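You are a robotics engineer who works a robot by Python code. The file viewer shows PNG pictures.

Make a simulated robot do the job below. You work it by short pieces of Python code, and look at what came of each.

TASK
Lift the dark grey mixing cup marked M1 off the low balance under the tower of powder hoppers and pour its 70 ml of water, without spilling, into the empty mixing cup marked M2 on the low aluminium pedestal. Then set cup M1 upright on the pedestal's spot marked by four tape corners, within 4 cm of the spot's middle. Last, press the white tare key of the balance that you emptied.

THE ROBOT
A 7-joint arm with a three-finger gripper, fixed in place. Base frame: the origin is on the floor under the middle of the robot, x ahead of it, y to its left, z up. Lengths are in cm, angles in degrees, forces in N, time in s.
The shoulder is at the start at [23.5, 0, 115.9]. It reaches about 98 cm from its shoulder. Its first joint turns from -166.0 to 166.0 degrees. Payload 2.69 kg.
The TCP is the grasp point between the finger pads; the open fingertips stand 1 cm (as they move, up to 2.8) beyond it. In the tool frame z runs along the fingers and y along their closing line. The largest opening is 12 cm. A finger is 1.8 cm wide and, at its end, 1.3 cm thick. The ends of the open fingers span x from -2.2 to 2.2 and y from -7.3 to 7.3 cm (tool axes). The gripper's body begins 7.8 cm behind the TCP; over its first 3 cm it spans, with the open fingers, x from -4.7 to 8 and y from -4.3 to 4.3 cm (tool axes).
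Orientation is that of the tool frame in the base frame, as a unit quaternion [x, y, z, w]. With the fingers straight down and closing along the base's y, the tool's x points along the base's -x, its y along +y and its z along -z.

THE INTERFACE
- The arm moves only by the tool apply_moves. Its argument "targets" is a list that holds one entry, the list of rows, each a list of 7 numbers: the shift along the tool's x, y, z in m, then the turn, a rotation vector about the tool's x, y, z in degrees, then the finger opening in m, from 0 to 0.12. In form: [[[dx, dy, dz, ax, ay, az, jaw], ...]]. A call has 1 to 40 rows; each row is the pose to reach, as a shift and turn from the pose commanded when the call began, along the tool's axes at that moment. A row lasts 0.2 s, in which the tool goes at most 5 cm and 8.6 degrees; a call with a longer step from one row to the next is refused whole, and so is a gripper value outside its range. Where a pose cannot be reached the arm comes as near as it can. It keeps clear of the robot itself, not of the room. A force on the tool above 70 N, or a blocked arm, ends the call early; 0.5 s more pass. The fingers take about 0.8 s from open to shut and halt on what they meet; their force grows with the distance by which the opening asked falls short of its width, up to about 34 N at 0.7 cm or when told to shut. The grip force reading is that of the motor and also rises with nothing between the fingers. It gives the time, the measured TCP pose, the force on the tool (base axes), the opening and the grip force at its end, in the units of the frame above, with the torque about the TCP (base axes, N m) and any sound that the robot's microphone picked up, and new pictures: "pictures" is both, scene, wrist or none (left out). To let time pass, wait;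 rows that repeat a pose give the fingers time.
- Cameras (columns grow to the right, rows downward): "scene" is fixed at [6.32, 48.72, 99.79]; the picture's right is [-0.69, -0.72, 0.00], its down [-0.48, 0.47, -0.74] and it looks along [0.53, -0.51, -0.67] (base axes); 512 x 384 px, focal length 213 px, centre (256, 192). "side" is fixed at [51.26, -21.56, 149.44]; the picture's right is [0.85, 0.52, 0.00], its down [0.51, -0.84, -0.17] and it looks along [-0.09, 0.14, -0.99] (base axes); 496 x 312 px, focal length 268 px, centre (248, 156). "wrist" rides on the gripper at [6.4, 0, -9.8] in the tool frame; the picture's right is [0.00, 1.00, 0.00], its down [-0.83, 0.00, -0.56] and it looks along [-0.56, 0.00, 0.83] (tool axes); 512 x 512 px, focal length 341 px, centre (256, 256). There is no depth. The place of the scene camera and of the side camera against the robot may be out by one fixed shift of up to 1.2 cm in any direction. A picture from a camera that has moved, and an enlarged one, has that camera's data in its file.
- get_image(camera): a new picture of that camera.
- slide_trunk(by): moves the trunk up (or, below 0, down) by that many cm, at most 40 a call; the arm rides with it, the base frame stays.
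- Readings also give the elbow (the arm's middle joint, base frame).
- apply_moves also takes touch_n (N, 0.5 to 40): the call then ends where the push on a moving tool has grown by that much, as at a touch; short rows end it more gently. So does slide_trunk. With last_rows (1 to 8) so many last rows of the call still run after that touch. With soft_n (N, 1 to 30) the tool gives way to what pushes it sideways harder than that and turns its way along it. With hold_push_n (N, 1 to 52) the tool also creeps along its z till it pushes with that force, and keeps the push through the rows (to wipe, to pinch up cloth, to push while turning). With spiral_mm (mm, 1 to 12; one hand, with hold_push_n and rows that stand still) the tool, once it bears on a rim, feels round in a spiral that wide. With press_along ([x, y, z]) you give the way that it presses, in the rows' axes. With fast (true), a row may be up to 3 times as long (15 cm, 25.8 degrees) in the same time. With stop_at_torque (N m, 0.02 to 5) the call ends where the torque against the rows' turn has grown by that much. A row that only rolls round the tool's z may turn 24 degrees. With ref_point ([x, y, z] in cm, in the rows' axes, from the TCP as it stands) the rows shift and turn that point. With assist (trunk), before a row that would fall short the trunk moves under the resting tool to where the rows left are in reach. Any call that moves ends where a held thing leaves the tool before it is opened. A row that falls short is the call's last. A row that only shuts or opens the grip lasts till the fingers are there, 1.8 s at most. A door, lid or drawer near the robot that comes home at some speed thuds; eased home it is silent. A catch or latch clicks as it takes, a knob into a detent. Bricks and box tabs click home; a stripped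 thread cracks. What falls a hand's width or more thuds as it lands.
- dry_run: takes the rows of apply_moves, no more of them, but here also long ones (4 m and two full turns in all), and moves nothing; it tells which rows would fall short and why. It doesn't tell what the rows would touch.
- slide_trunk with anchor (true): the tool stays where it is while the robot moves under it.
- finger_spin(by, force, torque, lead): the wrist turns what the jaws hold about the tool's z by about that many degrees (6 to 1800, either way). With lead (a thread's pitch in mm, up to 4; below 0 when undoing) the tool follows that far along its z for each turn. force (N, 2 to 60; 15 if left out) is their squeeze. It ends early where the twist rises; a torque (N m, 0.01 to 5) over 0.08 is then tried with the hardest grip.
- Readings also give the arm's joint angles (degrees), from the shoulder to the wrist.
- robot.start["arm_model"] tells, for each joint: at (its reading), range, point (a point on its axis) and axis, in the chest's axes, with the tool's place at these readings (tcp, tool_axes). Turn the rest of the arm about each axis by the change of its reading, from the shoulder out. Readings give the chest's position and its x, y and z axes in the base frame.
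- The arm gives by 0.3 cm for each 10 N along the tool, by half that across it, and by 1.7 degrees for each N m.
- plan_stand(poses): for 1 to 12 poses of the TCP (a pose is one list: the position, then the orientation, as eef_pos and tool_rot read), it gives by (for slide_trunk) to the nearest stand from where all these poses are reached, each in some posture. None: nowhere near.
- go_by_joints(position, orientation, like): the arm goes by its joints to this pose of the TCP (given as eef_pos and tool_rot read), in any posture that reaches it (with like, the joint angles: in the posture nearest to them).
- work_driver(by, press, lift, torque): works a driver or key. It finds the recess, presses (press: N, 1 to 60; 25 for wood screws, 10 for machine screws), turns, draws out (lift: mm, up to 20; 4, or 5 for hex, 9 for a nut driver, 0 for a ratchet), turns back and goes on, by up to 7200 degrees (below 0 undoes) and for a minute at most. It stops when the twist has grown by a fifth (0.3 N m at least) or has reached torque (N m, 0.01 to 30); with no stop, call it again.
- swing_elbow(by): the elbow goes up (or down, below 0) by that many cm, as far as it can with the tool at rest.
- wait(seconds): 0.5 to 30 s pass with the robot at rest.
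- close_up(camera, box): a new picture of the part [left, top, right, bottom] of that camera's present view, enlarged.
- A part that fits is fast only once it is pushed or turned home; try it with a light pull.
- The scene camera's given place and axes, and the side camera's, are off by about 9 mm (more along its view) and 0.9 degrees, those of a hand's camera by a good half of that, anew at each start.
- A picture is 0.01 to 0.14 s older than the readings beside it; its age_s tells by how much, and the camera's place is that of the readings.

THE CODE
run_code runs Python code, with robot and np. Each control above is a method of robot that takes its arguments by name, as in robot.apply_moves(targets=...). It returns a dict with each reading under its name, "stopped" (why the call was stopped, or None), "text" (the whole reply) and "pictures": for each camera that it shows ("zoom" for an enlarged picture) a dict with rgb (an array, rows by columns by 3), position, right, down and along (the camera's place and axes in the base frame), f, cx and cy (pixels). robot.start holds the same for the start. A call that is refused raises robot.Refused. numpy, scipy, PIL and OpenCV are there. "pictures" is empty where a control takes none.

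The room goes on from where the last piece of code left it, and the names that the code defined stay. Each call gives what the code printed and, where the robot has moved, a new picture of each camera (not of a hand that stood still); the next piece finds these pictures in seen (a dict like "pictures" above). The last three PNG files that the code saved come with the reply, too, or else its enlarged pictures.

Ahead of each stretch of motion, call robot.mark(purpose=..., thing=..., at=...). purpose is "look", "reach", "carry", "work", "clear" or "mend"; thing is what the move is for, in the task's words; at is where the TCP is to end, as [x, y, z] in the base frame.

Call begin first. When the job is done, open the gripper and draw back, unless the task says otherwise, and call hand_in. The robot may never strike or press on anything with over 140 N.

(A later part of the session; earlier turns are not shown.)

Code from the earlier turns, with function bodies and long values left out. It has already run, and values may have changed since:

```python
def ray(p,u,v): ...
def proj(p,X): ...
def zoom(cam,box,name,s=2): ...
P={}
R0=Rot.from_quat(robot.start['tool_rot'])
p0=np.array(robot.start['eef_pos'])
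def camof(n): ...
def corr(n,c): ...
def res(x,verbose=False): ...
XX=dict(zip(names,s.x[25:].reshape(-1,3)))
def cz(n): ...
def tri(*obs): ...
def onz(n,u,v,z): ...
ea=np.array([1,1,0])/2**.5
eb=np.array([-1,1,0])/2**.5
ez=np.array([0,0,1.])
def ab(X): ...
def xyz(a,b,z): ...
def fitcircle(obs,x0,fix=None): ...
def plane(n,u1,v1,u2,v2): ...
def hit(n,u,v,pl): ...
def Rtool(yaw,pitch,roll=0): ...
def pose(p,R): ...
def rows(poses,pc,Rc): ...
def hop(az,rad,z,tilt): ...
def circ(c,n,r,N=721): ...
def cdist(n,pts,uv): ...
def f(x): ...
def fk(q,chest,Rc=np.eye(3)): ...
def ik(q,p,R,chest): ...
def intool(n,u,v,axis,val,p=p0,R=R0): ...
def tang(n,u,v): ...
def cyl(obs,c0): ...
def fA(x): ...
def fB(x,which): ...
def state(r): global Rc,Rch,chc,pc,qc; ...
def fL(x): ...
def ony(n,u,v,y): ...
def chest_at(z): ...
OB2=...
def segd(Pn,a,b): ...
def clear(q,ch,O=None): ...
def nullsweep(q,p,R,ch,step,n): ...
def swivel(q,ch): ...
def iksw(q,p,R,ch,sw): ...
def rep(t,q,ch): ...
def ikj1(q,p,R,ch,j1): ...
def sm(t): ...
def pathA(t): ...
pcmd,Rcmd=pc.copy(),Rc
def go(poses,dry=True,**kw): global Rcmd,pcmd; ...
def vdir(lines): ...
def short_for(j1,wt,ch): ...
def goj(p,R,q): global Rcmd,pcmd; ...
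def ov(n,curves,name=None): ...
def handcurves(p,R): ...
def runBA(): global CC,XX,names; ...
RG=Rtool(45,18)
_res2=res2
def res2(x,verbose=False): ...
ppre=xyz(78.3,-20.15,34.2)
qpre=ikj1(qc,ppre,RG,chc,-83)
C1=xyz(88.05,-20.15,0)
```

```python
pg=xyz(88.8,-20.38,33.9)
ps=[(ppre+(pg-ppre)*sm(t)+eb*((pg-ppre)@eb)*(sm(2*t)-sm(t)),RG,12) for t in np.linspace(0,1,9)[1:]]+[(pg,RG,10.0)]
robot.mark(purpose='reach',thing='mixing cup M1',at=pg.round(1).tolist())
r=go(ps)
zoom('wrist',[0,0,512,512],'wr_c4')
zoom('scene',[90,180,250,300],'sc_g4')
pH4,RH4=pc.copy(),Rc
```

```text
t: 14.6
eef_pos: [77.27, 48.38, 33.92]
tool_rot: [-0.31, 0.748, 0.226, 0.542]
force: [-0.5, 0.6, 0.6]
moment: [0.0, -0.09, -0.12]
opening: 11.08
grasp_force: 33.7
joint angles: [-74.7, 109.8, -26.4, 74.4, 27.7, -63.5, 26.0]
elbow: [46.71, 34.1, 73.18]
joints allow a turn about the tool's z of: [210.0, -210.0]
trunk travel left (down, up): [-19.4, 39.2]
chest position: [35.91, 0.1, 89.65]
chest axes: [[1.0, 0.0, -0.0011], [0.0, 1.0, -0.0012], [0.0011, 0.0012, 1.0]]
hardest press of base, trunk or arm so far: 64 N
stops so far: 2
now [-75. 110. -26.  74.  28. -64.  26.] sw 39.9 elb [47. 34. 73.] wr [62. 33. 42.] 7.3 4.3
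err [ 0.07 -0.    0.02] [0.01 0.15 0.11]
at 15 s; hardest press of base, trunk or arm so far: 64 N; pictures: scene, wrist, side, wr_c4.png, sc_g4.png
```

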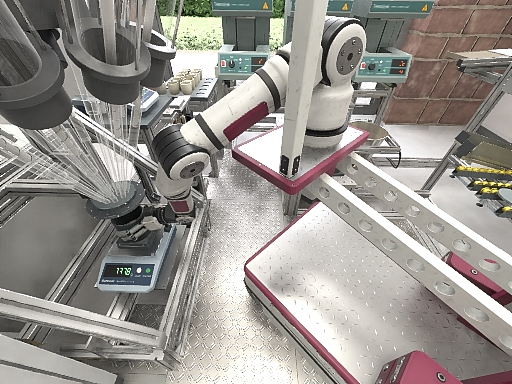

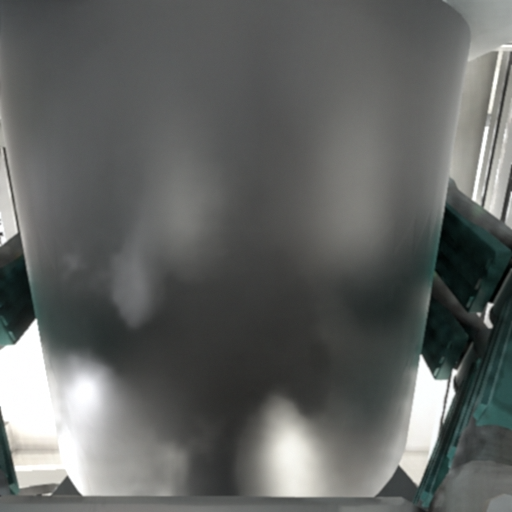

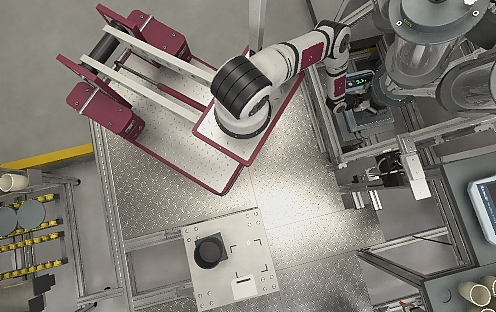

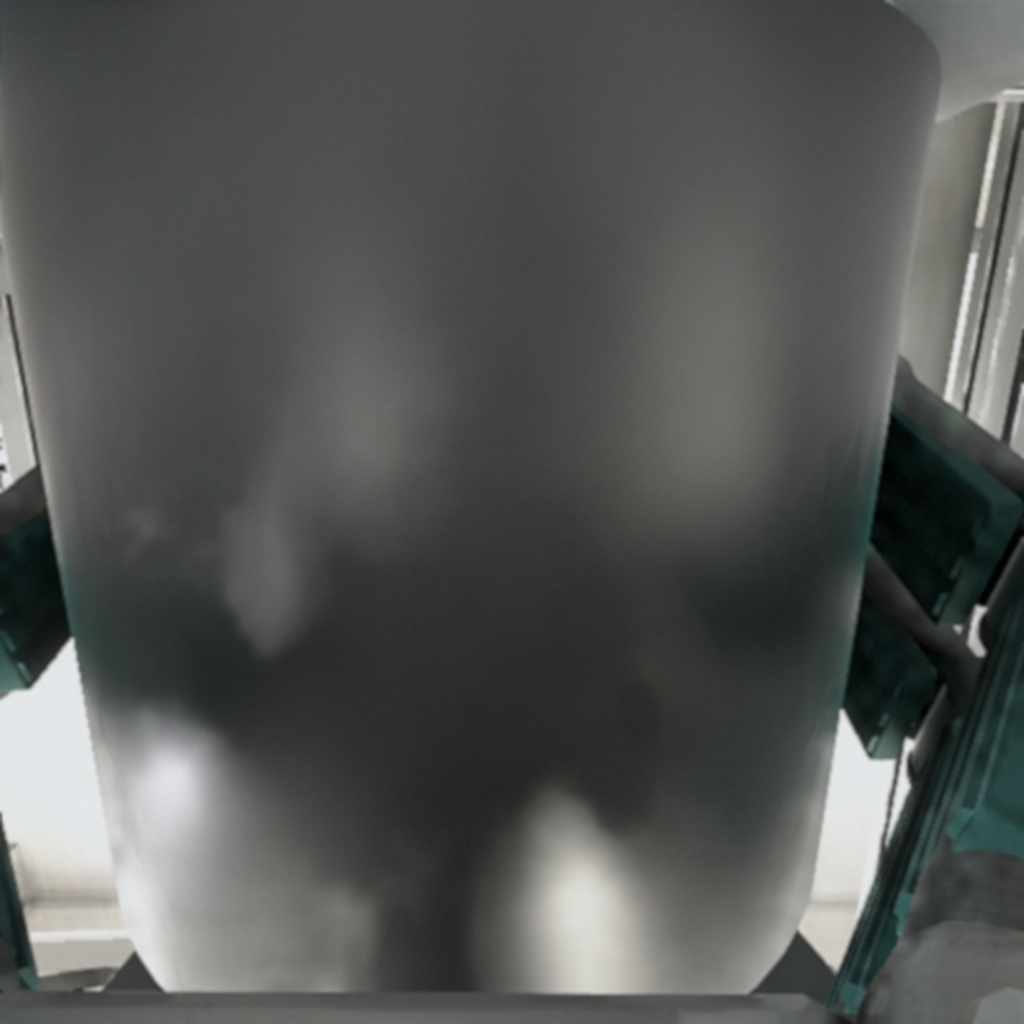

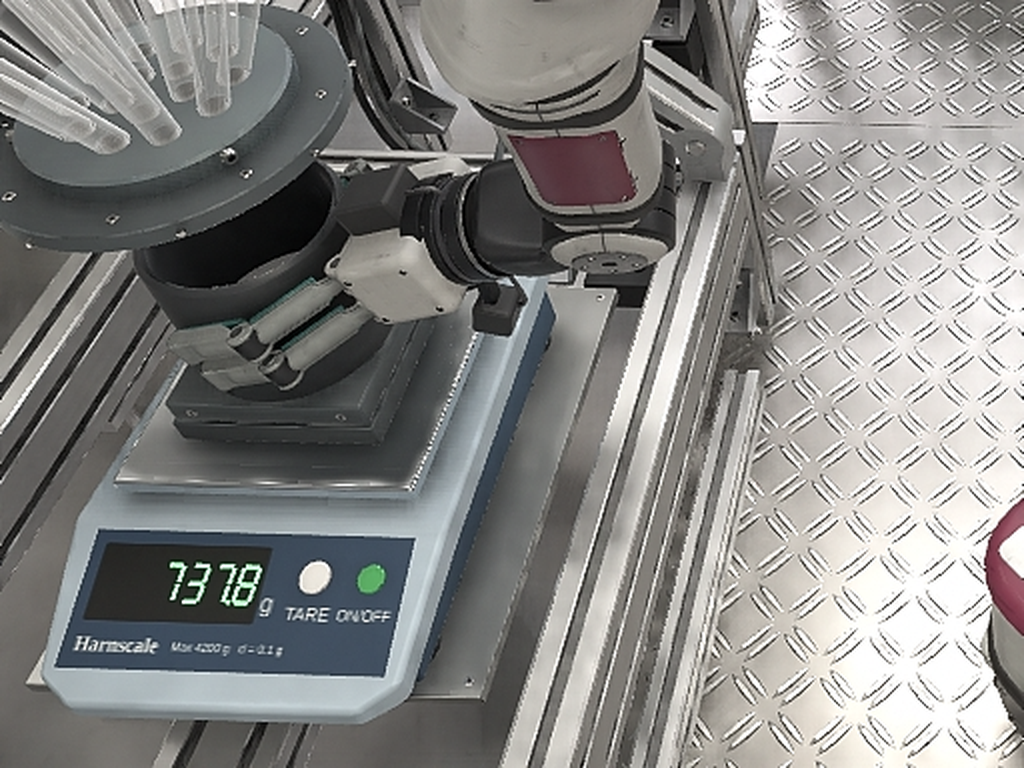

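```python
def onb(n,u,v,b): return ab(hit(n,u,v,(eb,b)))
print('post',[onb('sc_up',u,v,b).tolist() for u,v,b in [(668,430,-48),(668,430,-56),(690,560,-50),(708,660,-50)]],[ab(onz('sd_all',u,v,z)).tolist() for u,v,z in [(1008,545,0),(1030,620,0),(1060,600,20),(1060,535,25),(1130,500,55),(1245,598,66)]])
rim2=[('sc_p2',575,197),('sc_p2',811,232),('sc_p2',680,155),('sc_p2',720,277),('sc_p2',620,254),('sc_p2',770,175)]
zoom('side',[185,225,240,275],'sd_m2')
f1=tri(('sc_p2',541,490),('sd_p2',441,179))[0];f2=tri(('sc_p2',807,482),('sd_p2',298,229))[0];f3=tri(('sc_p2',473,335),('sd_p2',485,328))[0]
C2=(f2+f3)/2;print('M2',C2,ab(C2),f1);C2[2]=0
SP=(XX['ped14']+XX['ped15'])/2;print('spot',SP,ab(SP))
ov('sd_m2',[circ(C2+ez*37.9,ez,5.55),circ(C2+ez*37.9,ez,4.8)])
ov('sc_p2',[circ(C2+ez*37.9,ez,5.55),circ(C2+ez*37.9,ez,4.8)])
print(cyl([('wr_c4',40,465),('wr_c4',115,860),('wr_c4',938,125),('wr_c4',815,860),('wr_c3',281,220),('wr_c3',305,550),('wr_c3',683,220),('wr_c3',660,550)],np.array([77,47.8])))
print('rim z',hit('wr_c3',490,625,(ea,82.9)),'foot top',hit('wr_c3',480,179,(ea,82.4)),'foot bottom',hit('wr_c3',480,87,(ea,82.4)),'flange',hit('wr_c3',480,973,(ea,79.3)))
```

```text
post [[65.47, -48.0, 60.23], [68.05, -56.0, 56.32], [66.57, -50.0, 40.52], [66.85, -50.0, 21.85]] [[70.1, -51.71, 0.0], [69.96, -65.65, 0.0], [68.89, -61.87, 20.0], [70.03, -52.07, 25.0], [67.34, -49.91, 55.0], [69.95, -62.35, 66.0]]
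M2 [ 47.31 -47.17  27.76] [  0.1  -66.81  27.76] [ 46.71 -38.85  27.77]
spot [ 63.13646338 -42.06210821  26.08948728] [ 14.9  -74.39  26.09]
(array([77.  , 48.07,  5.53]), array([ 0.01, -0.04, -0.05,  0.02, -0.  ,  0.04,  0.02,  0.01]))
rim z [72.87352648 44.36477784 38.40344554] foot top [72.64816704 43.8830305  28.45401607] foot bottom [72.64300517 43.88819237 26.82746643] flange [70.41936029 41.72777521 45.14994535]
at 15 s; hardest press of base, trunk or arm so far: 64 N; pictures: sd_m2.png, ov_sd_m2.png, ov_sc_p2.png
```

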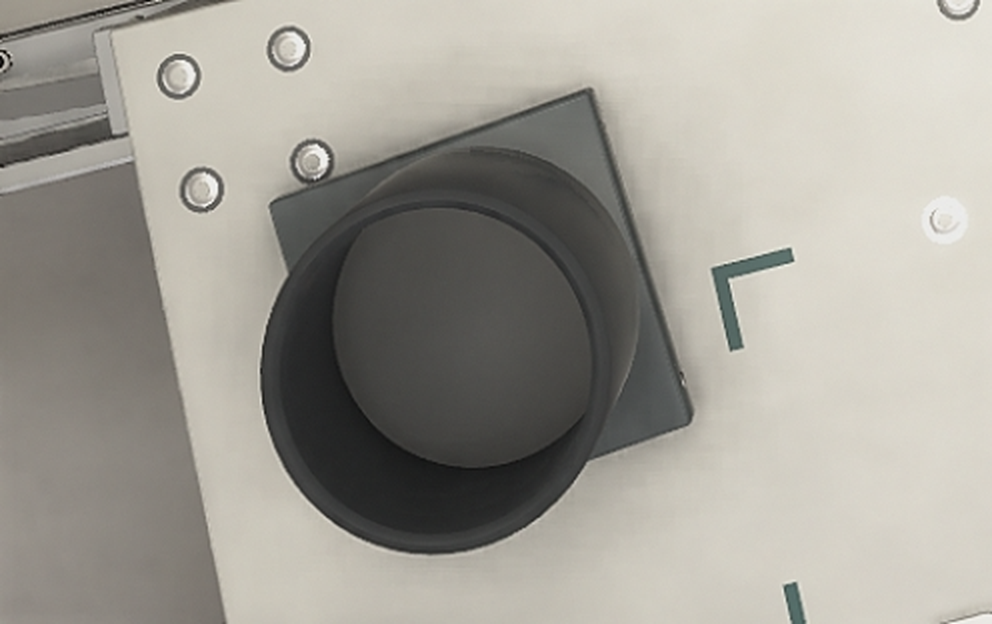

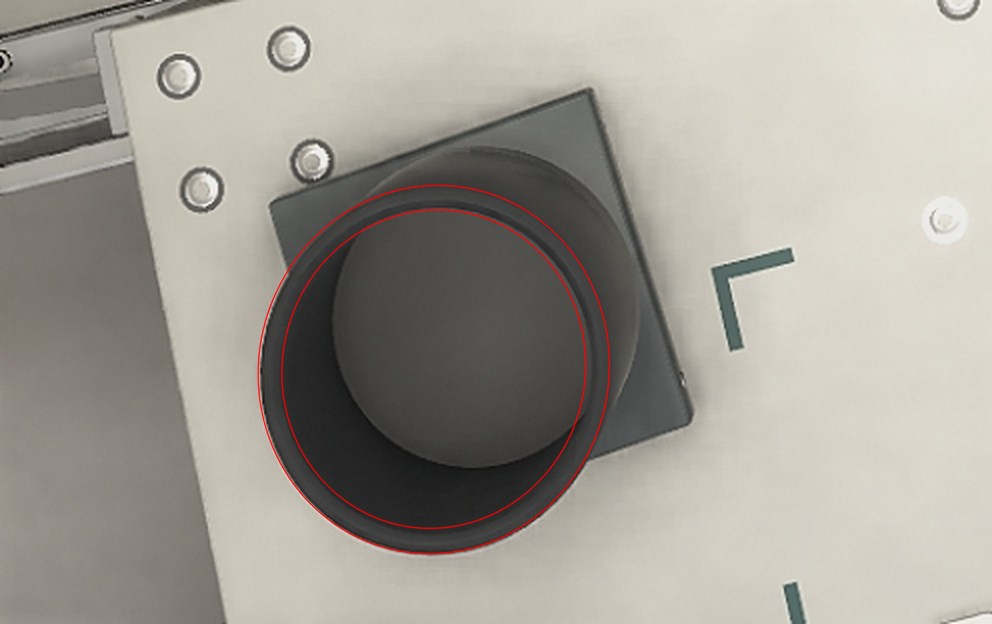

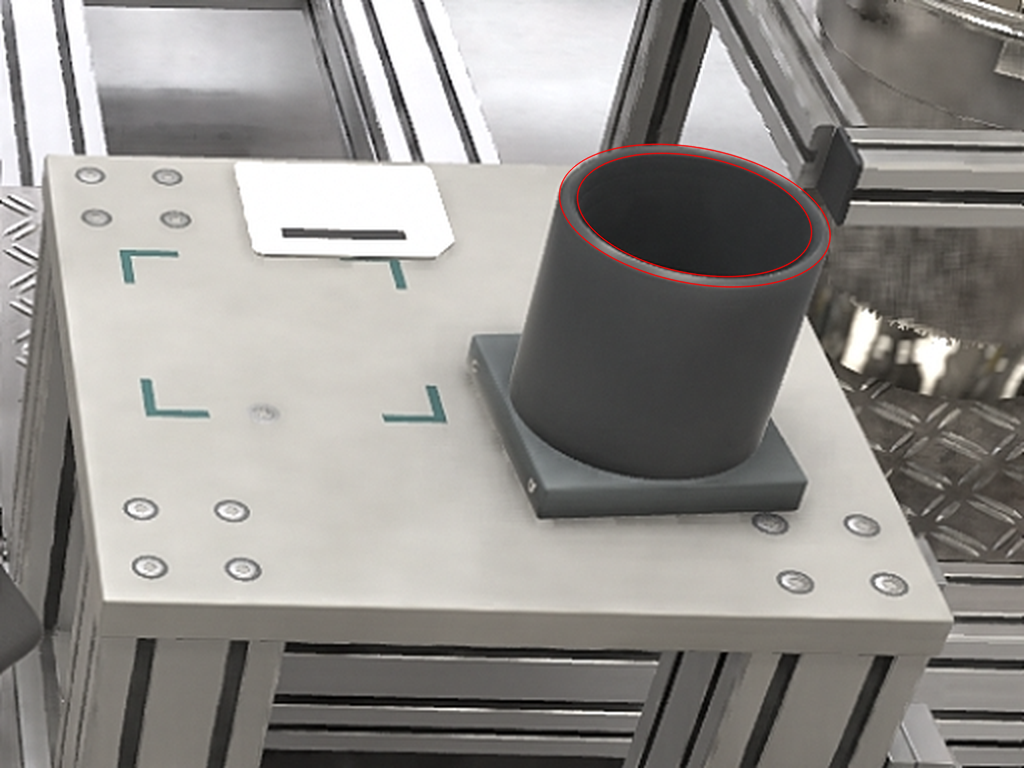

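```python
from scipy.interpolate import PchipInterpolator,CubicSpline
C2=np.array([47.35,-47.1,0]);ZR2=37.9;ZP=26.1
cb_t=RG.inv().apply(np.array([77.0,48.07,26.8])-pH4);cb_t[1]=0   # cup bottom centre in tool frame
u_t=RG.inv().apply(ez);f_t=RG.inv().apply(ea);l_t=np.array([0,1.,0]);H=11.8
def box(x,y,z,n=6): return np.array(np.meshgrid(np.linspace(*x,n),np.linspace(*y,n),np.linspace(*z,n))).reshape(3,-1).T
cup=np.vstack([circ(cb_t+u_t*h,u_t,5.55,48) for h in np.linspace(0,H,14)]+[cb_t+box((-5.85,5.85),(-5.85,5.85),(0,1.65),9)@np.array([f_t,l_t,u_t])])
hand=[box((-.9,.9),(-7.1,-5.5),(-4.3,1.3),8),box((-1.1,1.1),(-8,-5.7),(-5.6,-3.4)),box((-2.3,2.3),(5.5,8),(-5.6,1.3)),box((-2.8,2.8),(-5,5),(-14.5,-8.5)),box((-4.8,-2),(-1.8,1.8),(-12.8,-9.3)),box((5.5,9),(-1.6,1.6),(-12.5,-9.5))]
hand+=[box((-1,1),(-1,1),(-1,1),3)+np.array([0,-6.8,-4.6])*(1-t)+np.array([0,-3,-9.5])*t for t in np.linspace(0,1,8)]
hand=np.vstack(hand)
def dM2(p,R,pts):
    X=p+R.apply(pts);rr=np.linalg.norm((X-C2)[:,:2],axis=1)
    d=np.hypot(np.maximum(np.abs(rr-5.2)-0.35,0),np.maximum(X[:,2]-ZR2,0))
    return round(float(min(d.min(),X[:,2].min()-ZP)),1)
def roll_for(tilt):
    s2=np.sin(np.radians(18))**2;return np.degrees(np.arccos(np.clip((np.cos(np.radians(tilt))-s2)/(1-s2),-1,1)))
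back=PchipInterpolator([0,20,45,66,90,112],[9.5,7.6,4.3,2.1,1.7,1.0])
hgt=PchipInterpolator([0,20,45,66,80,90,112],[6.5,6.0,5.0,4.2,3.6,3.2,2.6])
def pourpose(tilt):
    R=Rtool(-45,18,roll_for(max(tilt,0.01)));u=R.apply(u_t)
    d=np.array([u[0],u[1],0]);d/=np.linalg.norm(d)
    low=d*np.cos(np.radians(tilt))-ez*np.sin(np.radians(tilt))
    lip=C2-d*back(tilt)+ez*(ZR2+hgt(tilt))
    return lip-low*5.55-R.apply(cb_t+u_t*H),R
for t in (0,10,20,30,45,55,66,75,82,90,100,112):
    p,R=pourpose(t);print(t,round(roll_for(t)),ab(p),dM2(p,R,cup),dM2(p,R,hand))
pP,RP=pourpose(0);A=ab(pP)
K=np.array([[88.8,-20.38,33.9,45],[88.6,-20.38,35.1,45],[86.5,-20.38,35.5,45],[78,-20.6,35.9,45],[68,-23.5,37.0,41],[59,-32,38.2,27],[52.5,-46,39,4],[43.5,-58,39.5,-17],[30,-65.3,39.7,-36],[A[0],A[1],A[2],-45]])
sK=np.r_[0,np.cumsum(np.linalg.norm(np.diff(K[:,:3],axis=0),axis=1))];spl=PchipInterpolator(sK,K)
st=[0.45,0.8,1.4,2.2,3.0,3.7];n=int((sK[-1]-sum(st)-9.6)/4.2)+1;st=st+[(sK[-1]-sum(st)-9.6)/n]*n+[3.5,2.8,1.9,1.0,0.4]
carry=[(xyz(*k[:3]),Rtool(k[3],18),10.0) for k in spl(np.cumsum(st))]
print(len(carry),np.round(st,1),np.abs(np.diff(spl(np.cumsum(st))[:,3])).max())
def iklim(q,p,R,ch):
    q=ik(q,p,R,ch)
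    for i in range(60):
        if q[1]<=114: break
        q=nullsweep(q,p,R,ch,1.0,1)[0]
    return q
q=qc
for i,(p,R,j) in enumerate(carry+[pourpose(t)+(10,) for t in range(10,113,8)]):
    q=iklim(q,p,R,chc)
    X=p+R.apply(np.vstack([cup,hand]))[::5]
    if i%3==0: rep(str(i),q,chc);print('      load clear',np.linalg.norm(X[:,None]-OB2[None],axis=2).min().round(1))
rep('end',q,chc)
print(robot.dry_run(targets=[rows(carry+[pourpose(t)+(10,) for t in (20,45,66,80,90,100,112)],pcmd,Rcmd)])['text'])
```

```text
0 0 [ 15.23 -67.2   39.72] 3.7 2.6
10 11 [ 15.05 -67.62  40.53] 4.1 2.6
20 21 [ 14.52 -68.02  41.39] 4.0 2.4
30 32 [ 13.53 -68.36  42.24] 3.5 1.9
45 47 [ 11.51 -68.74  43.48] 2.7 1.0
55 58 [  9.97 -68.88  44.33] 2.4 0.6
66 70 [  8.5  -68.99  45.19] 2.5 0.7
75 80 [  7.68 -69.13  45.76] 2.7 1.0
82 87 [  6.99 -69.2   46.15] 3.0 1.2
90 96 [  6.08 -69.23  46.52] 3.2 1.5
100 107 [  4.73 -69.11  46.91] 3.4 2.0
112 121 [  2.93 -68.71  47.22] 3.8 2.7
29 [0.4 0.8 1.4 2.2 3.  3.7 4.1 4.1 4.1 4.1 4.1 4.1 4.1 4.1 4.1 4.1 4.1 4.1
 4.1 4.1 4.1 4.1 4.1 4.1 3.5 2.8 1.9 1.  0.4] 6.393741299379387
0 [-75. 109. -26.  75.  28. -64.  26.] sw 39.8 elb [47. 34. 74.] wr [61. 33. 42.] 7.2 4.3
      load clear 4.4
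3 [-78. 107. -25.  84.  28. -70.  28.] sw 39.7 elb [45. 35. 75.] wr [59. 30. 43.] 7.3 6.2
      load clear 4.5
6 [-83. 108. -19. 100.  33. -84.  33.] sw 38.2 elb [42. 36. 74.] wr [51. 22. 44.] 9.9 15.9
      load clear 6.4
9 [-82. 111. -12. 112.  41. -96.  39.] sw 34.8 elb [42. 35. 72.] wr [46. 13. 45.] 11.5 22.4
      load clear 6.6
12 [ -64.  114.   -8.  117.   43. -104.   41.] sw 32.2 elb [51. 31. 70.] wr [45.  7. 46.] 7.4 23.6
      load clear 5.5
15 [ -46.  114.  -12.  118.   43. -102.   44.] sw 42.9 elb [60. 24. 70.] wr [48.  2. 46.] 5.2 15.3
      load clear 8.9
18 [-31. 114. -17. 117.  42. -97.  48.] sw 53.8 elb [66. 17. 71.] wr [50. -4. 47.] 6.3 7.5
      load clear 16.7
21 [-14. 114. -21. 115.  40. -94.  49.] sw 59.8 elb [70.  7. 71.] wr [ 50. -10.  47.] 12.1 6.3
      load clear 27.2
24 [   9.  114.  -24.  114.   30. -100.   45.] sw 62.9 elb [70. -7. 71.] wr [ 46. -17.  47.] 19.7 15.8
      load clear 38.7
27 [  21.  114.  -27.  112.   23. -104.   42.] sw 64.7 elb [ 67. -14.  71.] wr [ 43. -21.  47.] 21.9 22.2
      load clear 44.4
30 [  27.  110.  -26.  113.   16. -106.   56.] sw 58.5 elb [ 67. -18.  73.] wr [ 43. -22.  48.] 22.3 25.5
      load clear 45.0
33 [  37.  105.  -26.  115.    6. -108.   75.] sw 52.8 elb [ 65. -24.  76.] wr [ 41. -24.  51.] 22.9 31.4
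      load clear 45.9
36 [  47.  100.  -26.  116.   -5. -109.   94.] sw 47.6 elb [ 61. -29.  80.] wr [ 39. -27.  52.] 23.4 38.3
      load clear 49.5
39 [  56.   95.  -24.  116.  -15. -107.  112.] sw 40.3 elb [ 56. -33.  83.] wr [ 37. -29.  54.] 23.6 43.2
      load clear 52.8
end [  62.   92.  -23.  115.  -22. -105.  126.] sw 36.2 elb [ 53. -35.  85.] wr [ 36. -30.  54.] 23.6 44.6
every row is in reach
at 15 s; hardest press of base, trunk or arm so far: 64 N; pictures: scene, wrist, side
```

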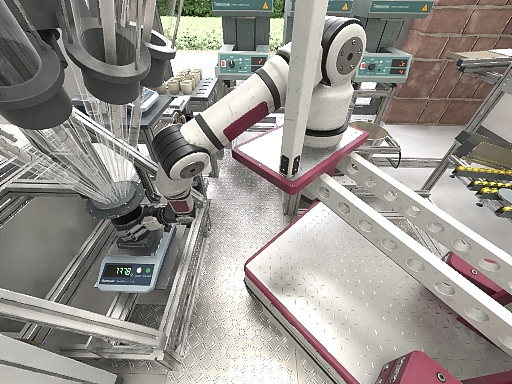

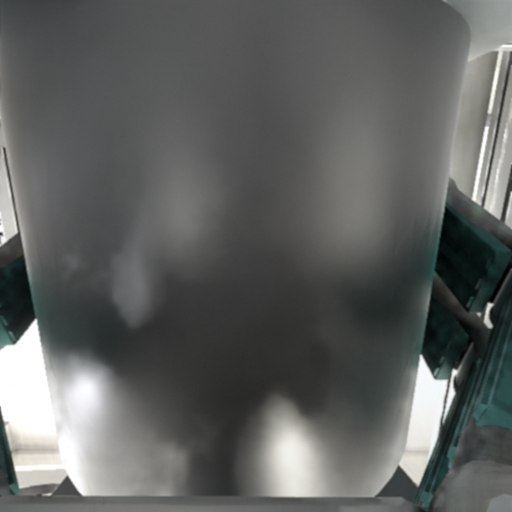

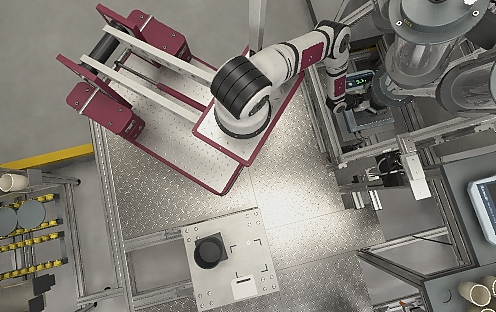

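```python
back=PchipInterpolator([0,20,45,66,90,112],[9.8,8.0,4.8,2.2,1.7,1.0])
hgt=PchipInterpolator([0,20,45,66,80,90,112],[6.5,6.4,5.9,5.0,4.1,3.4,2.4])
for t in (0,10,20,30,45,55,66,75,82,90,100,112):
    p,R=pourpose(t);print(t,round(roll_for(t)),ab(p),dM2(p,R,cup),dM2(p,R,hand))
pP,RP=pourpose(0);A=ab(pP)
K=np.array([[88.8,-20.38,33.9,45],[88.7,-20.38,35.1,45],[86.5,-20.38,35.5,45],[78,-20.6,35.6,45],[68,-23.2,35.6,41],[59,-31.5,35.6,27],[52.5,-46,35.7,4],[43.5,-58,37.0,-17],[30,-65.3,39.0,-36],[A[0],A[1],A[2],-45]])
sK=np.r_[0,np.cumsum(np.linalg.norm(np.diff(K[:,:3],axis=0),axis=1))];spl=PchipInterpolator(sK,K)
st=[0.4,0.7,1.1,1.8,2.5,3.1];n=int((sK[-1]-sum(st)-8.1)/3.5)+1;st=st+[(sK[-1]-sum(st)-8.1)/n]*n+[3.0,2.3,1.6,0.9,0.3]
carry=[(xyz(*k[:3]),Rtool(k[3],18),10.0) for k in spl(np.cumsum(st))]
q=qc;cl=[];c0=[]
for p,R,j in carry:
    q=iklim(q,p,R,chc);cl.append(float(clear(q,chc)));c0.append(float(clear(iksw(q,p,R,chc,10),chc)))
print(len(carry),cl,c0)
assert min(cl)>4
robot.mark(purpose='carry',thing='mixing cup M1',at=pP.round(1).tolist())
r=go(carry)
pH5,RH5=pc.copy(),Rc
zoom('side',[170,195,290,312],'sd_p5')
zoom('scene',[265,120,365,195],'sc_p5')
zoom('scene',[80,180,200,300],'sc_b5')
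```

```text
0 0 [ 15.53 -67.2   39.72] 4.0 2.8
10 11 [ 15.41 -67.63  40.72] 4.5 2.9
20 21 [ 14.92 -68.04  41.79] 4.5 2.9
30 32 [ 14.   -68.4   42.87] 4.2 2.6
45 47 [ 12.01 -68.8   44.38] 3.6 2.0
55 58 [ 10.27 -68.93  45.24] 3.3 1.5
66 70 [  8.59 -69.01  45.99] 3.2 1.5
75 80 [  7.73 -69.14  46.39] 3.4 1.6
82 87 [  7.02 -69.21  46.59] 3.4 1.6
90 96 [  6.08 -69.23  46.72] 3.4 1.7
100 107 [  4.72 -69.1   46.89] 3.4 1.9
112 121 [  2.93 -68.71  47.02] 3.7 2.5
34 [7.2, 6.9, 6.9, 7.1, 7.6, 8.4, 9.4, 10.4, 11.3, 12.0, 12.4, 11.4, 6.9, 8.6, 21.4, 23.6, 23.6, 23.6, 23.6, 23.6, 23.6, 23.6, 23.6, 10.9, 11.8, 13.2, 15.1, 17.0, 18.8, 20.1, 20.9, 21.5, 21.8, 21.9] [0.5, -0.1, -0.4, -0.5, -0.3, 0.0, 0.7, 1.7, 2.8, 3.9, 5.0, 5.9, 6.6, 7.2, 6.6, 6.1, 6.8, 8.6, 17.6, 6.9, 15.7, 17.4, 18.7, 19.8, 20.8, 21.8, 22.6, 23.2, 23.5, 23.6, 23.6, 23.6, 23.6, 23.6]
t: 22.4
eef_pos: [58.48, -36.51, 39.71]
tool_rot: [0.31, 0.747, -0.226, 0.543]
force: [-0.4, -0.1, -7.0]
moment: [0.0, 0.02, -0.01]
opening: 11.08
grasp_force: 33.2
joint angles: [11.7, 117.9, -30.2, 112.3, 30.7, -99.0, 52.1]
elbow: [67.69, -8.71, 68.24]
joints allow a turn about the tool's z of: [230.0, -220.0]
trunk travel left (down, up): [-19.4, 39.2]
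chest position: [35.82, -0.0, 89.45]
chest axes: [[1.0, -0.0001, -0.0014], [0.0001, 1.0, 0.0004], [0.0014, -0.0004, 1.0]]
hardest press of base, trunk or arm so far: 64 N
stops so far: 2
now [ 12. 118. -30. 112.  31. -99.  52.] sw 76.5 elb [68. -9. 68.] wr [ 43. -21.  47.] 21.2 18.3
err [-0.02  0.03 -0.01] [-0.08  0.   -0.12]
at 22 s; hardest press of base, trunk or arm so far: 64 N; pictures: scene, wrist, side, sd_p5.png, sc_p5.png, sc_b5.png
```

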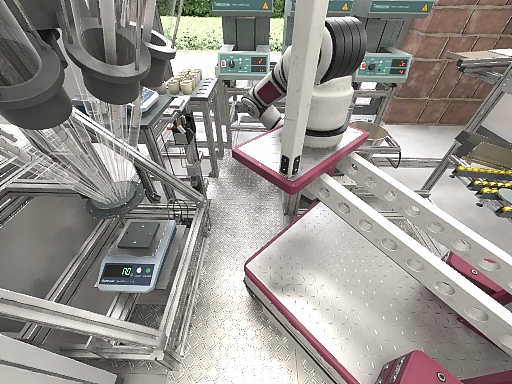

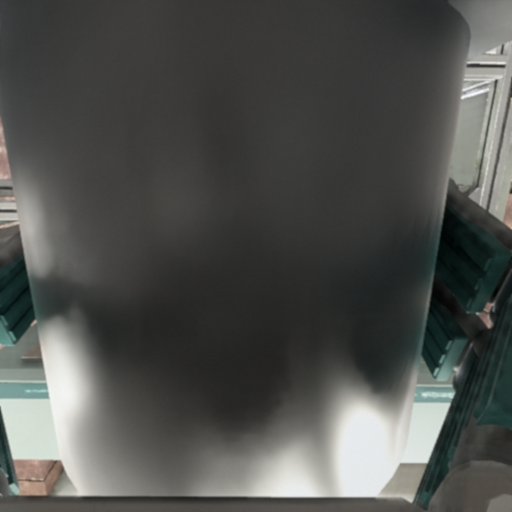

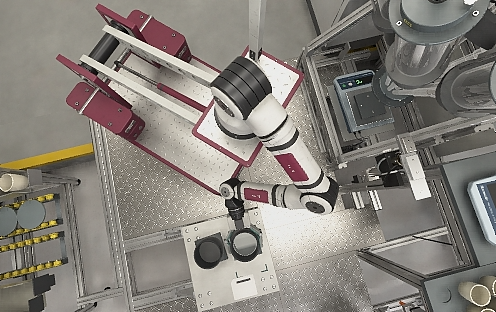

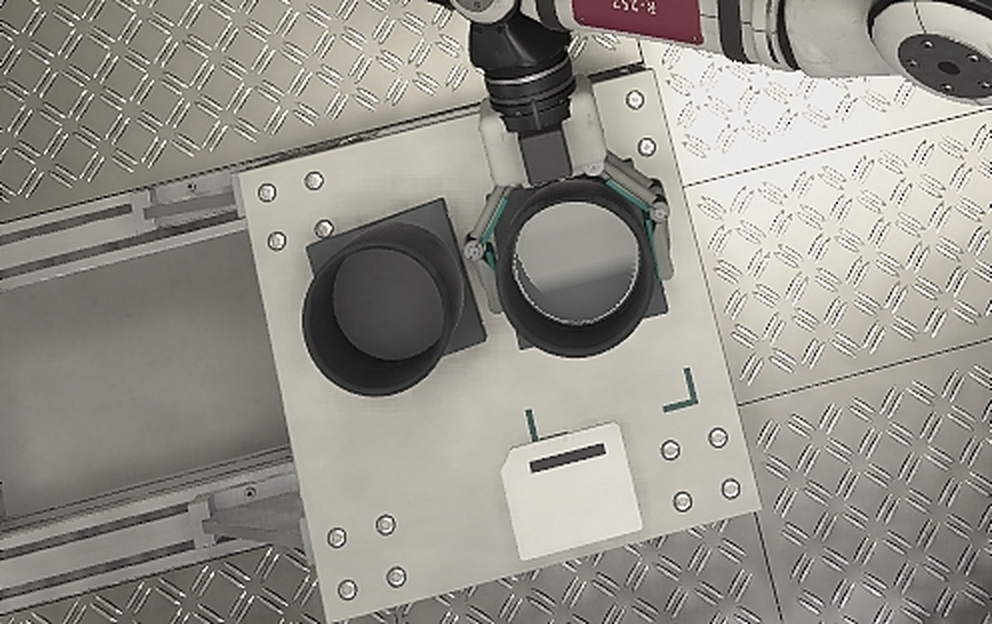

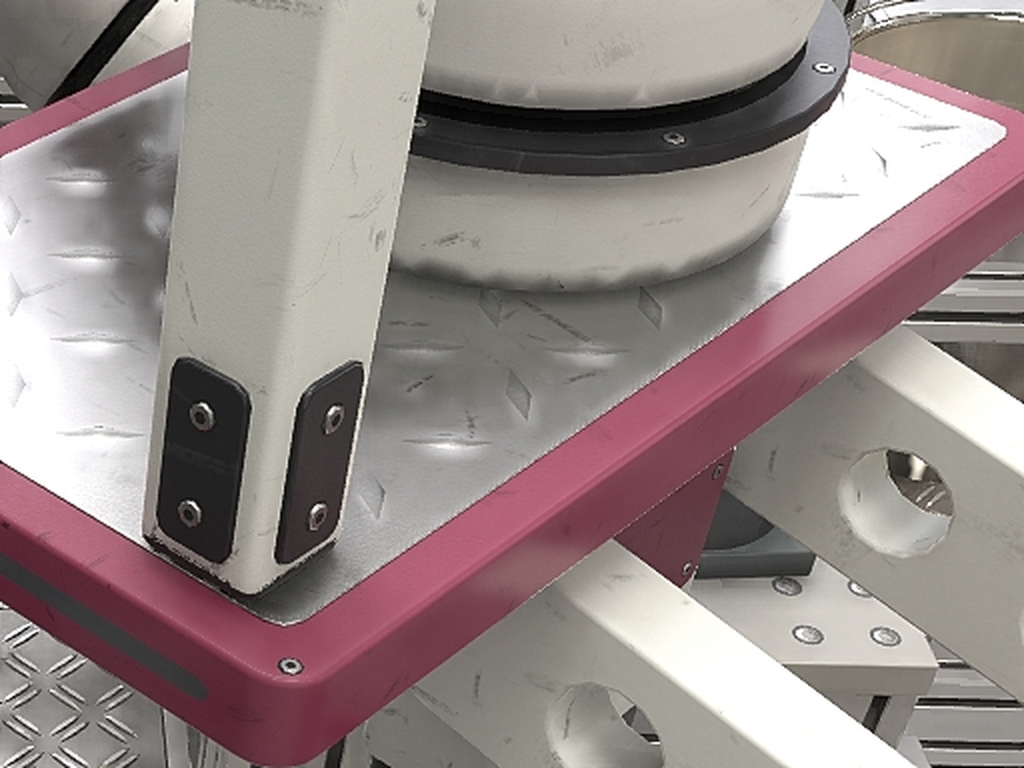

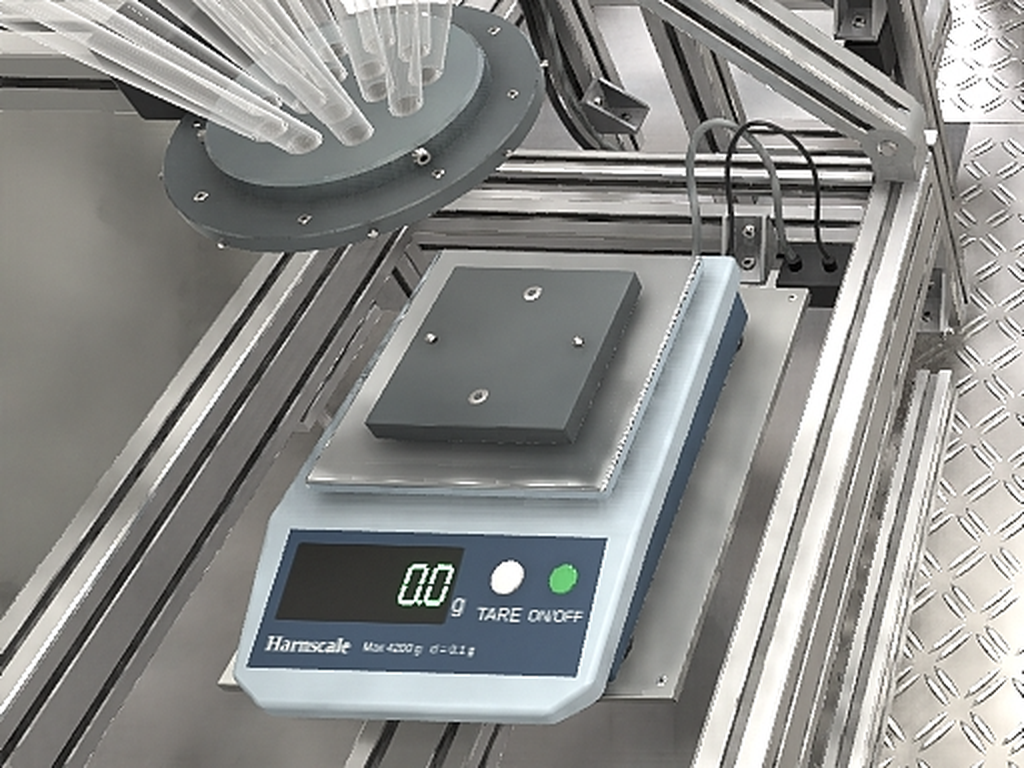

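```python
zoom('side',[188,215,272,272],'sd_p5b')
def cupcurves(p,R):
    return [p+R.apply(circ(cb_t+u_t*H,u_t,r_)) for r_ in (5.5,4.85)]+[p+R.apply(cb_t+np.array([[1,1,0],[1,-1,0],[-1,-1,0],[-1,1,0],[1,1,0]])*5.8@np.array([f_t,l_t,u_t])+u_t*1.65)]
ov('sd_p5b',cupcurves(pc,Rc)+[circ(C2+ez*ZR2,ez,5.5),circ(C2+ez*ZR2,ez,4.85)]+handcurves(pc,Rc))
```

```text
at 22 s; hardest press of base, trunk or arm so far: 64 N; pictures: sd_p5b.png, ov_sd_p5b.png
```

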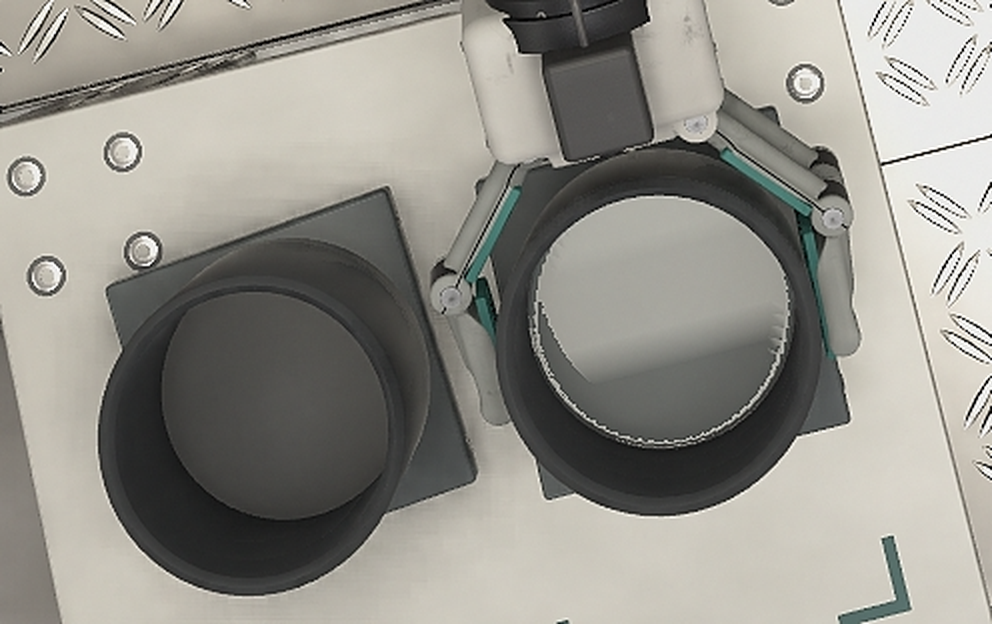

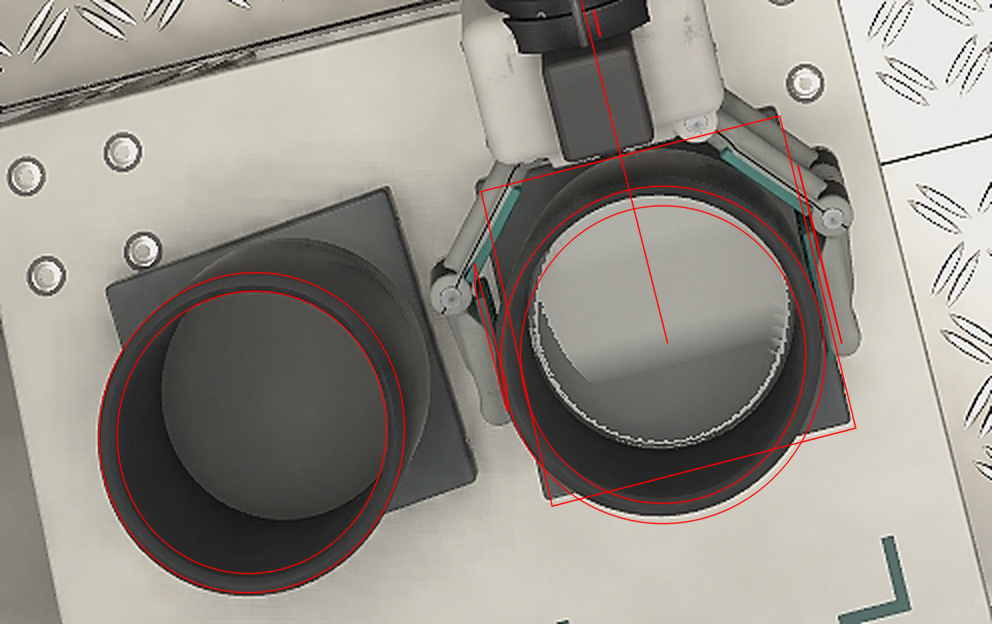

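```python
off=np.array([0.3,-0.17,0]);C2v=C2.copy();C2=C2+off
T=[2.5,7,13.5,21,28.5,36,43.5,50.5,56.5,61.5,65.5,68.5,71]+list(np.arange(73,94,1.75))+[96.5,100,104,108,111,112,112,112,112]
ps=[pourpose(t)+(10.0,) for t in T];print(len(ps))
robot.mark(purpose='work',thing='pour the water of cup M1 into cup M2',at=ps[-1][0].round(1).tolist())
r=go(ps)
zoom('side',[180,215,264,272],'sd_p6')
ov('sd_p6',cupcurves(pc-off,Rc))
zoom('wrist',[0,0,512,512],'wr_6')
```

```text
34
t: 29.8
eef_pos: [50.9, -46.7, 47.03]
tool_rot: [0.804, 0.098, 0.362, 0.462]
force: [-0.2, -1.3, -6.1]
mean force: [-0.21, -0.13, -5.78]
moment: [-0.06, 0.2, -0.01]
opening: 11.08
grasp_force: 33.9
joint angles: [56.5, 95.2, -28.1, 114.4, -16.6, -107.3, 141.0]
elbow: [55.54, -33.68, 82.8]
joints allow a turn about the tool's z of: [130.0, -350.0]
trunk travel left (down, up): [-19.4, 39.2]
chest position: [35.8, -0.04, 89.5]
chest axes: [[1.0, 0.0, -0.0012], [0.0, 1.0, 0.0009], [0.0012, -0.0009, 1.0]]
hardest press of base, trunk or arm so far: 64 N
stops so far: 2
now [  56.   95.  -28.  114.  -17. -107.  141.] sw 45.4 elb [ 56. -33.  83.] wr [ 35. -31.  54.] 23.8 43.4
err [-0.05 -0.02  0.01] [-0.02  0.22  0.09]
at 30 s; hardest press of base, trunk or arm so far: 64 N; pictures: scene, wrist, side, sd_p6.png, ov_sd_p6.png, wr_6.png
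```

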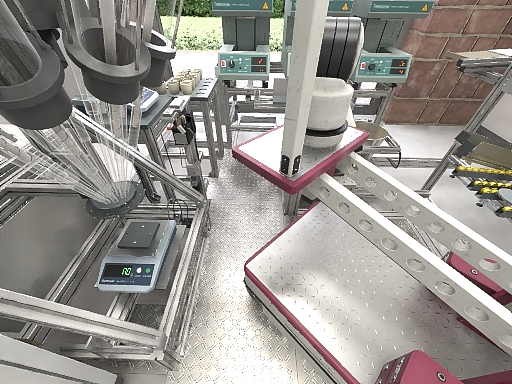

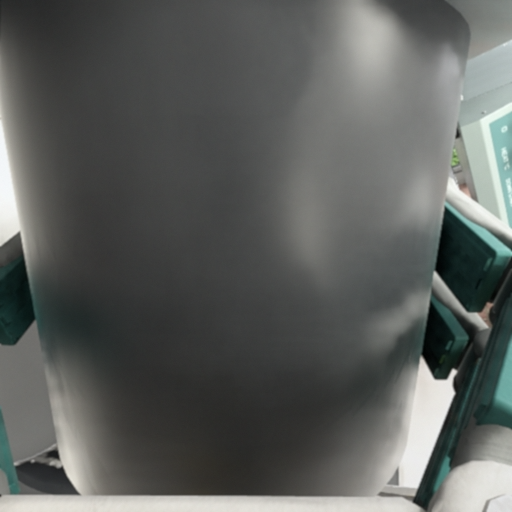

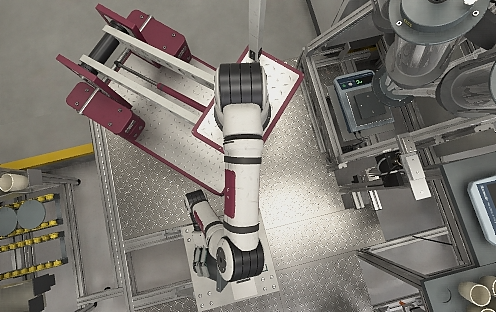

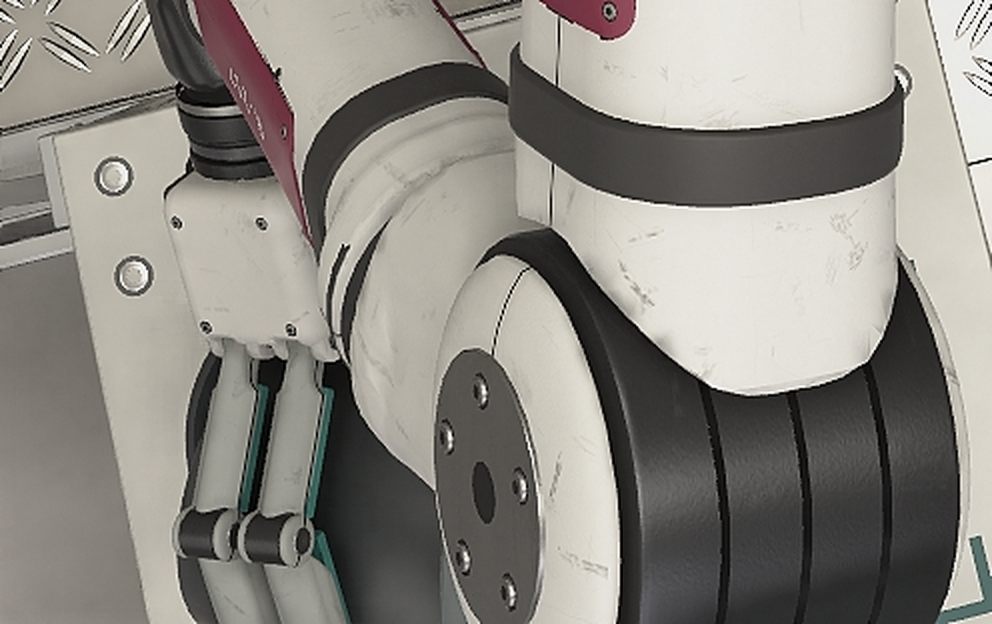

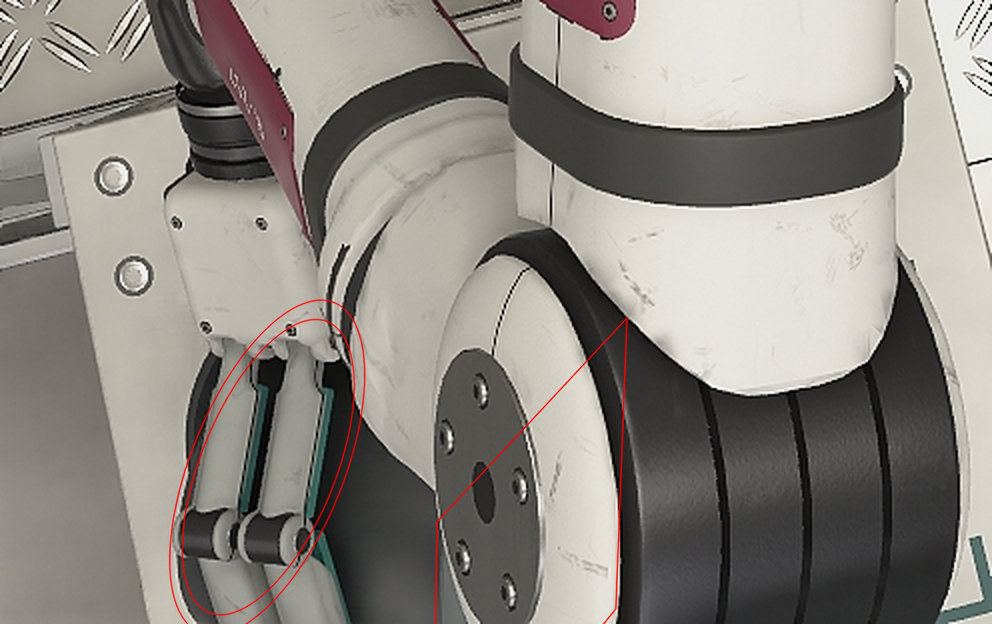

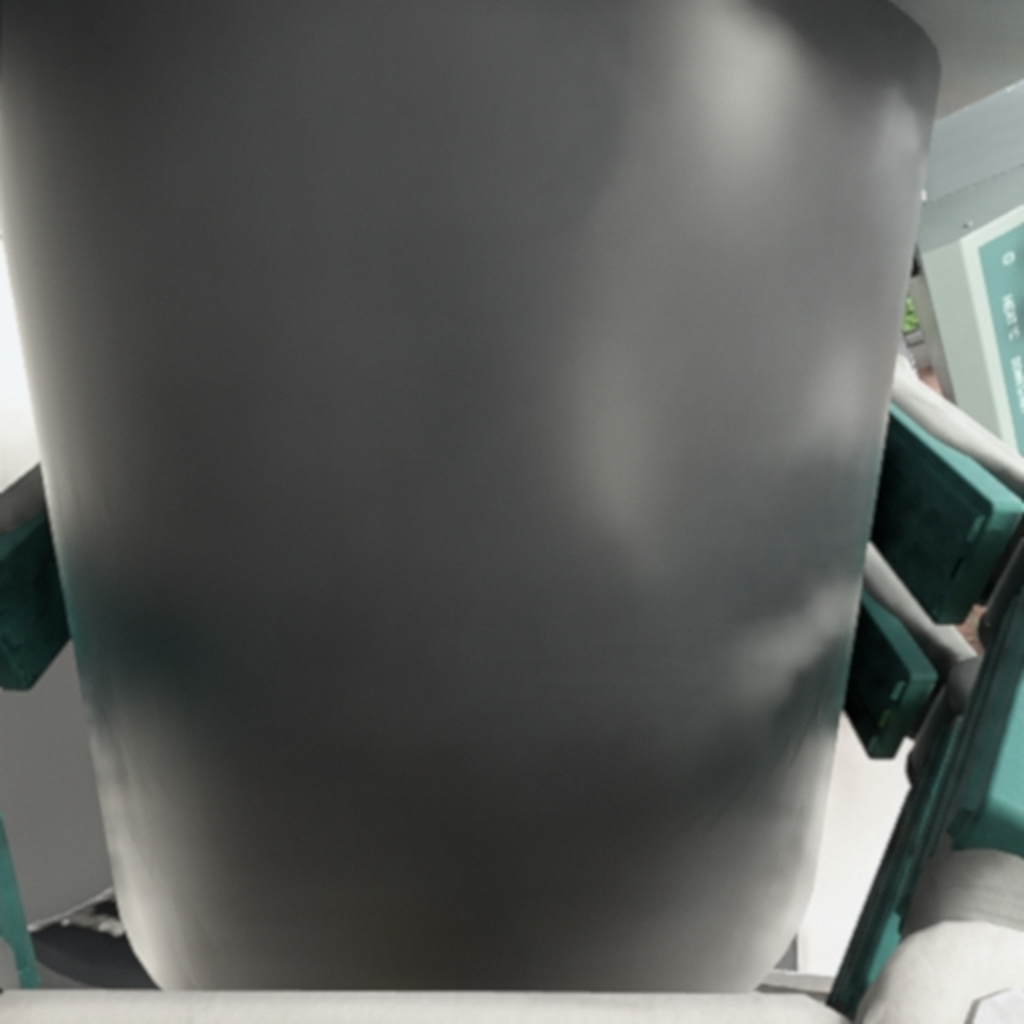

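```python
print('card edge',ab(onz('sd_p2',513,440,26.4)+off),ab(onz('sd_p2',620,413,26.4)+off),'spot',ab(SP+off))
RS=Rtool(-45,18);cS=xyz(15.5,-74.3,ZP);pS=cS-RS.apply(cb_t);print(ab(pS))
T=[109,103,96,89,82,75,68,61,53.5,46,38.5,31,23.5,16,9.5,4.5,1.5,0,0,0]
dS=pS+ez*1.0-pourpose(0)[0]
ps=[]
for i,t in enumerate(T):
    p,R=pourpose(t);wxy=sm((i-8)/9.5);wz=sm((i-12)/7)
    p=p+dS*[wxy,wxy,wz];ps.append((p,R if t else RS,10.0))
print([(dM2(p,R,cup),dM2(p,R,hand)) for p,R,j in ps])
assert min(dM2(p,R,hand) for p,R,j in ps)>1.3
robot.mark(purpose='carry',thing='mixing cup M1 to the taped spot',at=pS.round(1).tolist())
r=go(ps)
zoom('side',[185,220,285,300],'sd_p7')
```

```text
card edge [  6.51 -81.19  26.4 ] [ 14.97 -81.27  26.4 ] spot [ 14.99 -74.72  26.09]
[ 15.5  -74.71  33.22]
[(3.6, 2.3), (3.5, 2.0), (3.4, 1.8), (3.4, 1.6), (3.4, 1.6), (3.4, 1.6), (3.3, 1.5), (3.2, 1.4), (3.3, 1.6), (3.6, 2.0), (4.0, 2.4), (4.4, 2.4), (4.8, 2.4), (5.0, 2.3), (5.0, 2.1), (4.3, 1.8), (3.2, 1.9), (2.1, 1.9), (1.3, 1.9), (1.0, 1.9)]
t: 34.5
eef_pos: [63.82, -41.95, 34.13]
tool_rot: [0.312, 0.746, -0.225, 0.545]
force: [0.8, -0.2, -6.7]
moment: [-0.03, -0.06, -0.03]
opening: 11.08
grasp_force: 33.9
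joint angles: [28.7, 113.4, -25.9, 94.4, 16.2, -91.7, 32.8]
elbow: [65.32, -18.19, 70.83]
joints allow a turn about the tool's z of: [220.0, -210.0]
trunk travel left (down, up): [-19.4, 39.2]
chest position: [35.84, -0.03, 89.63]
chest axes: [[1.0, 0.0, -0.0014], [0.0, 1.0, 0.0006], [0.0014, -0.0006, 1.0]]
hardest press of base, trunk or arm so far: 64 N
stops so far: 2
now [ 29. 113. -26.  94.  16. -92.  33.] sw 51.3 elb [ 65. -18.  71.] wr [ 48. -26.  42.] 22.9 26.8
err [ 0.03 -0.08 -0.09] [ 0.04 -0.32 -0.21]
at 34 s; hardest press of base, trunk or arm so far: 64 N; pictures: scene, wrist, side, sd_p7.png
```

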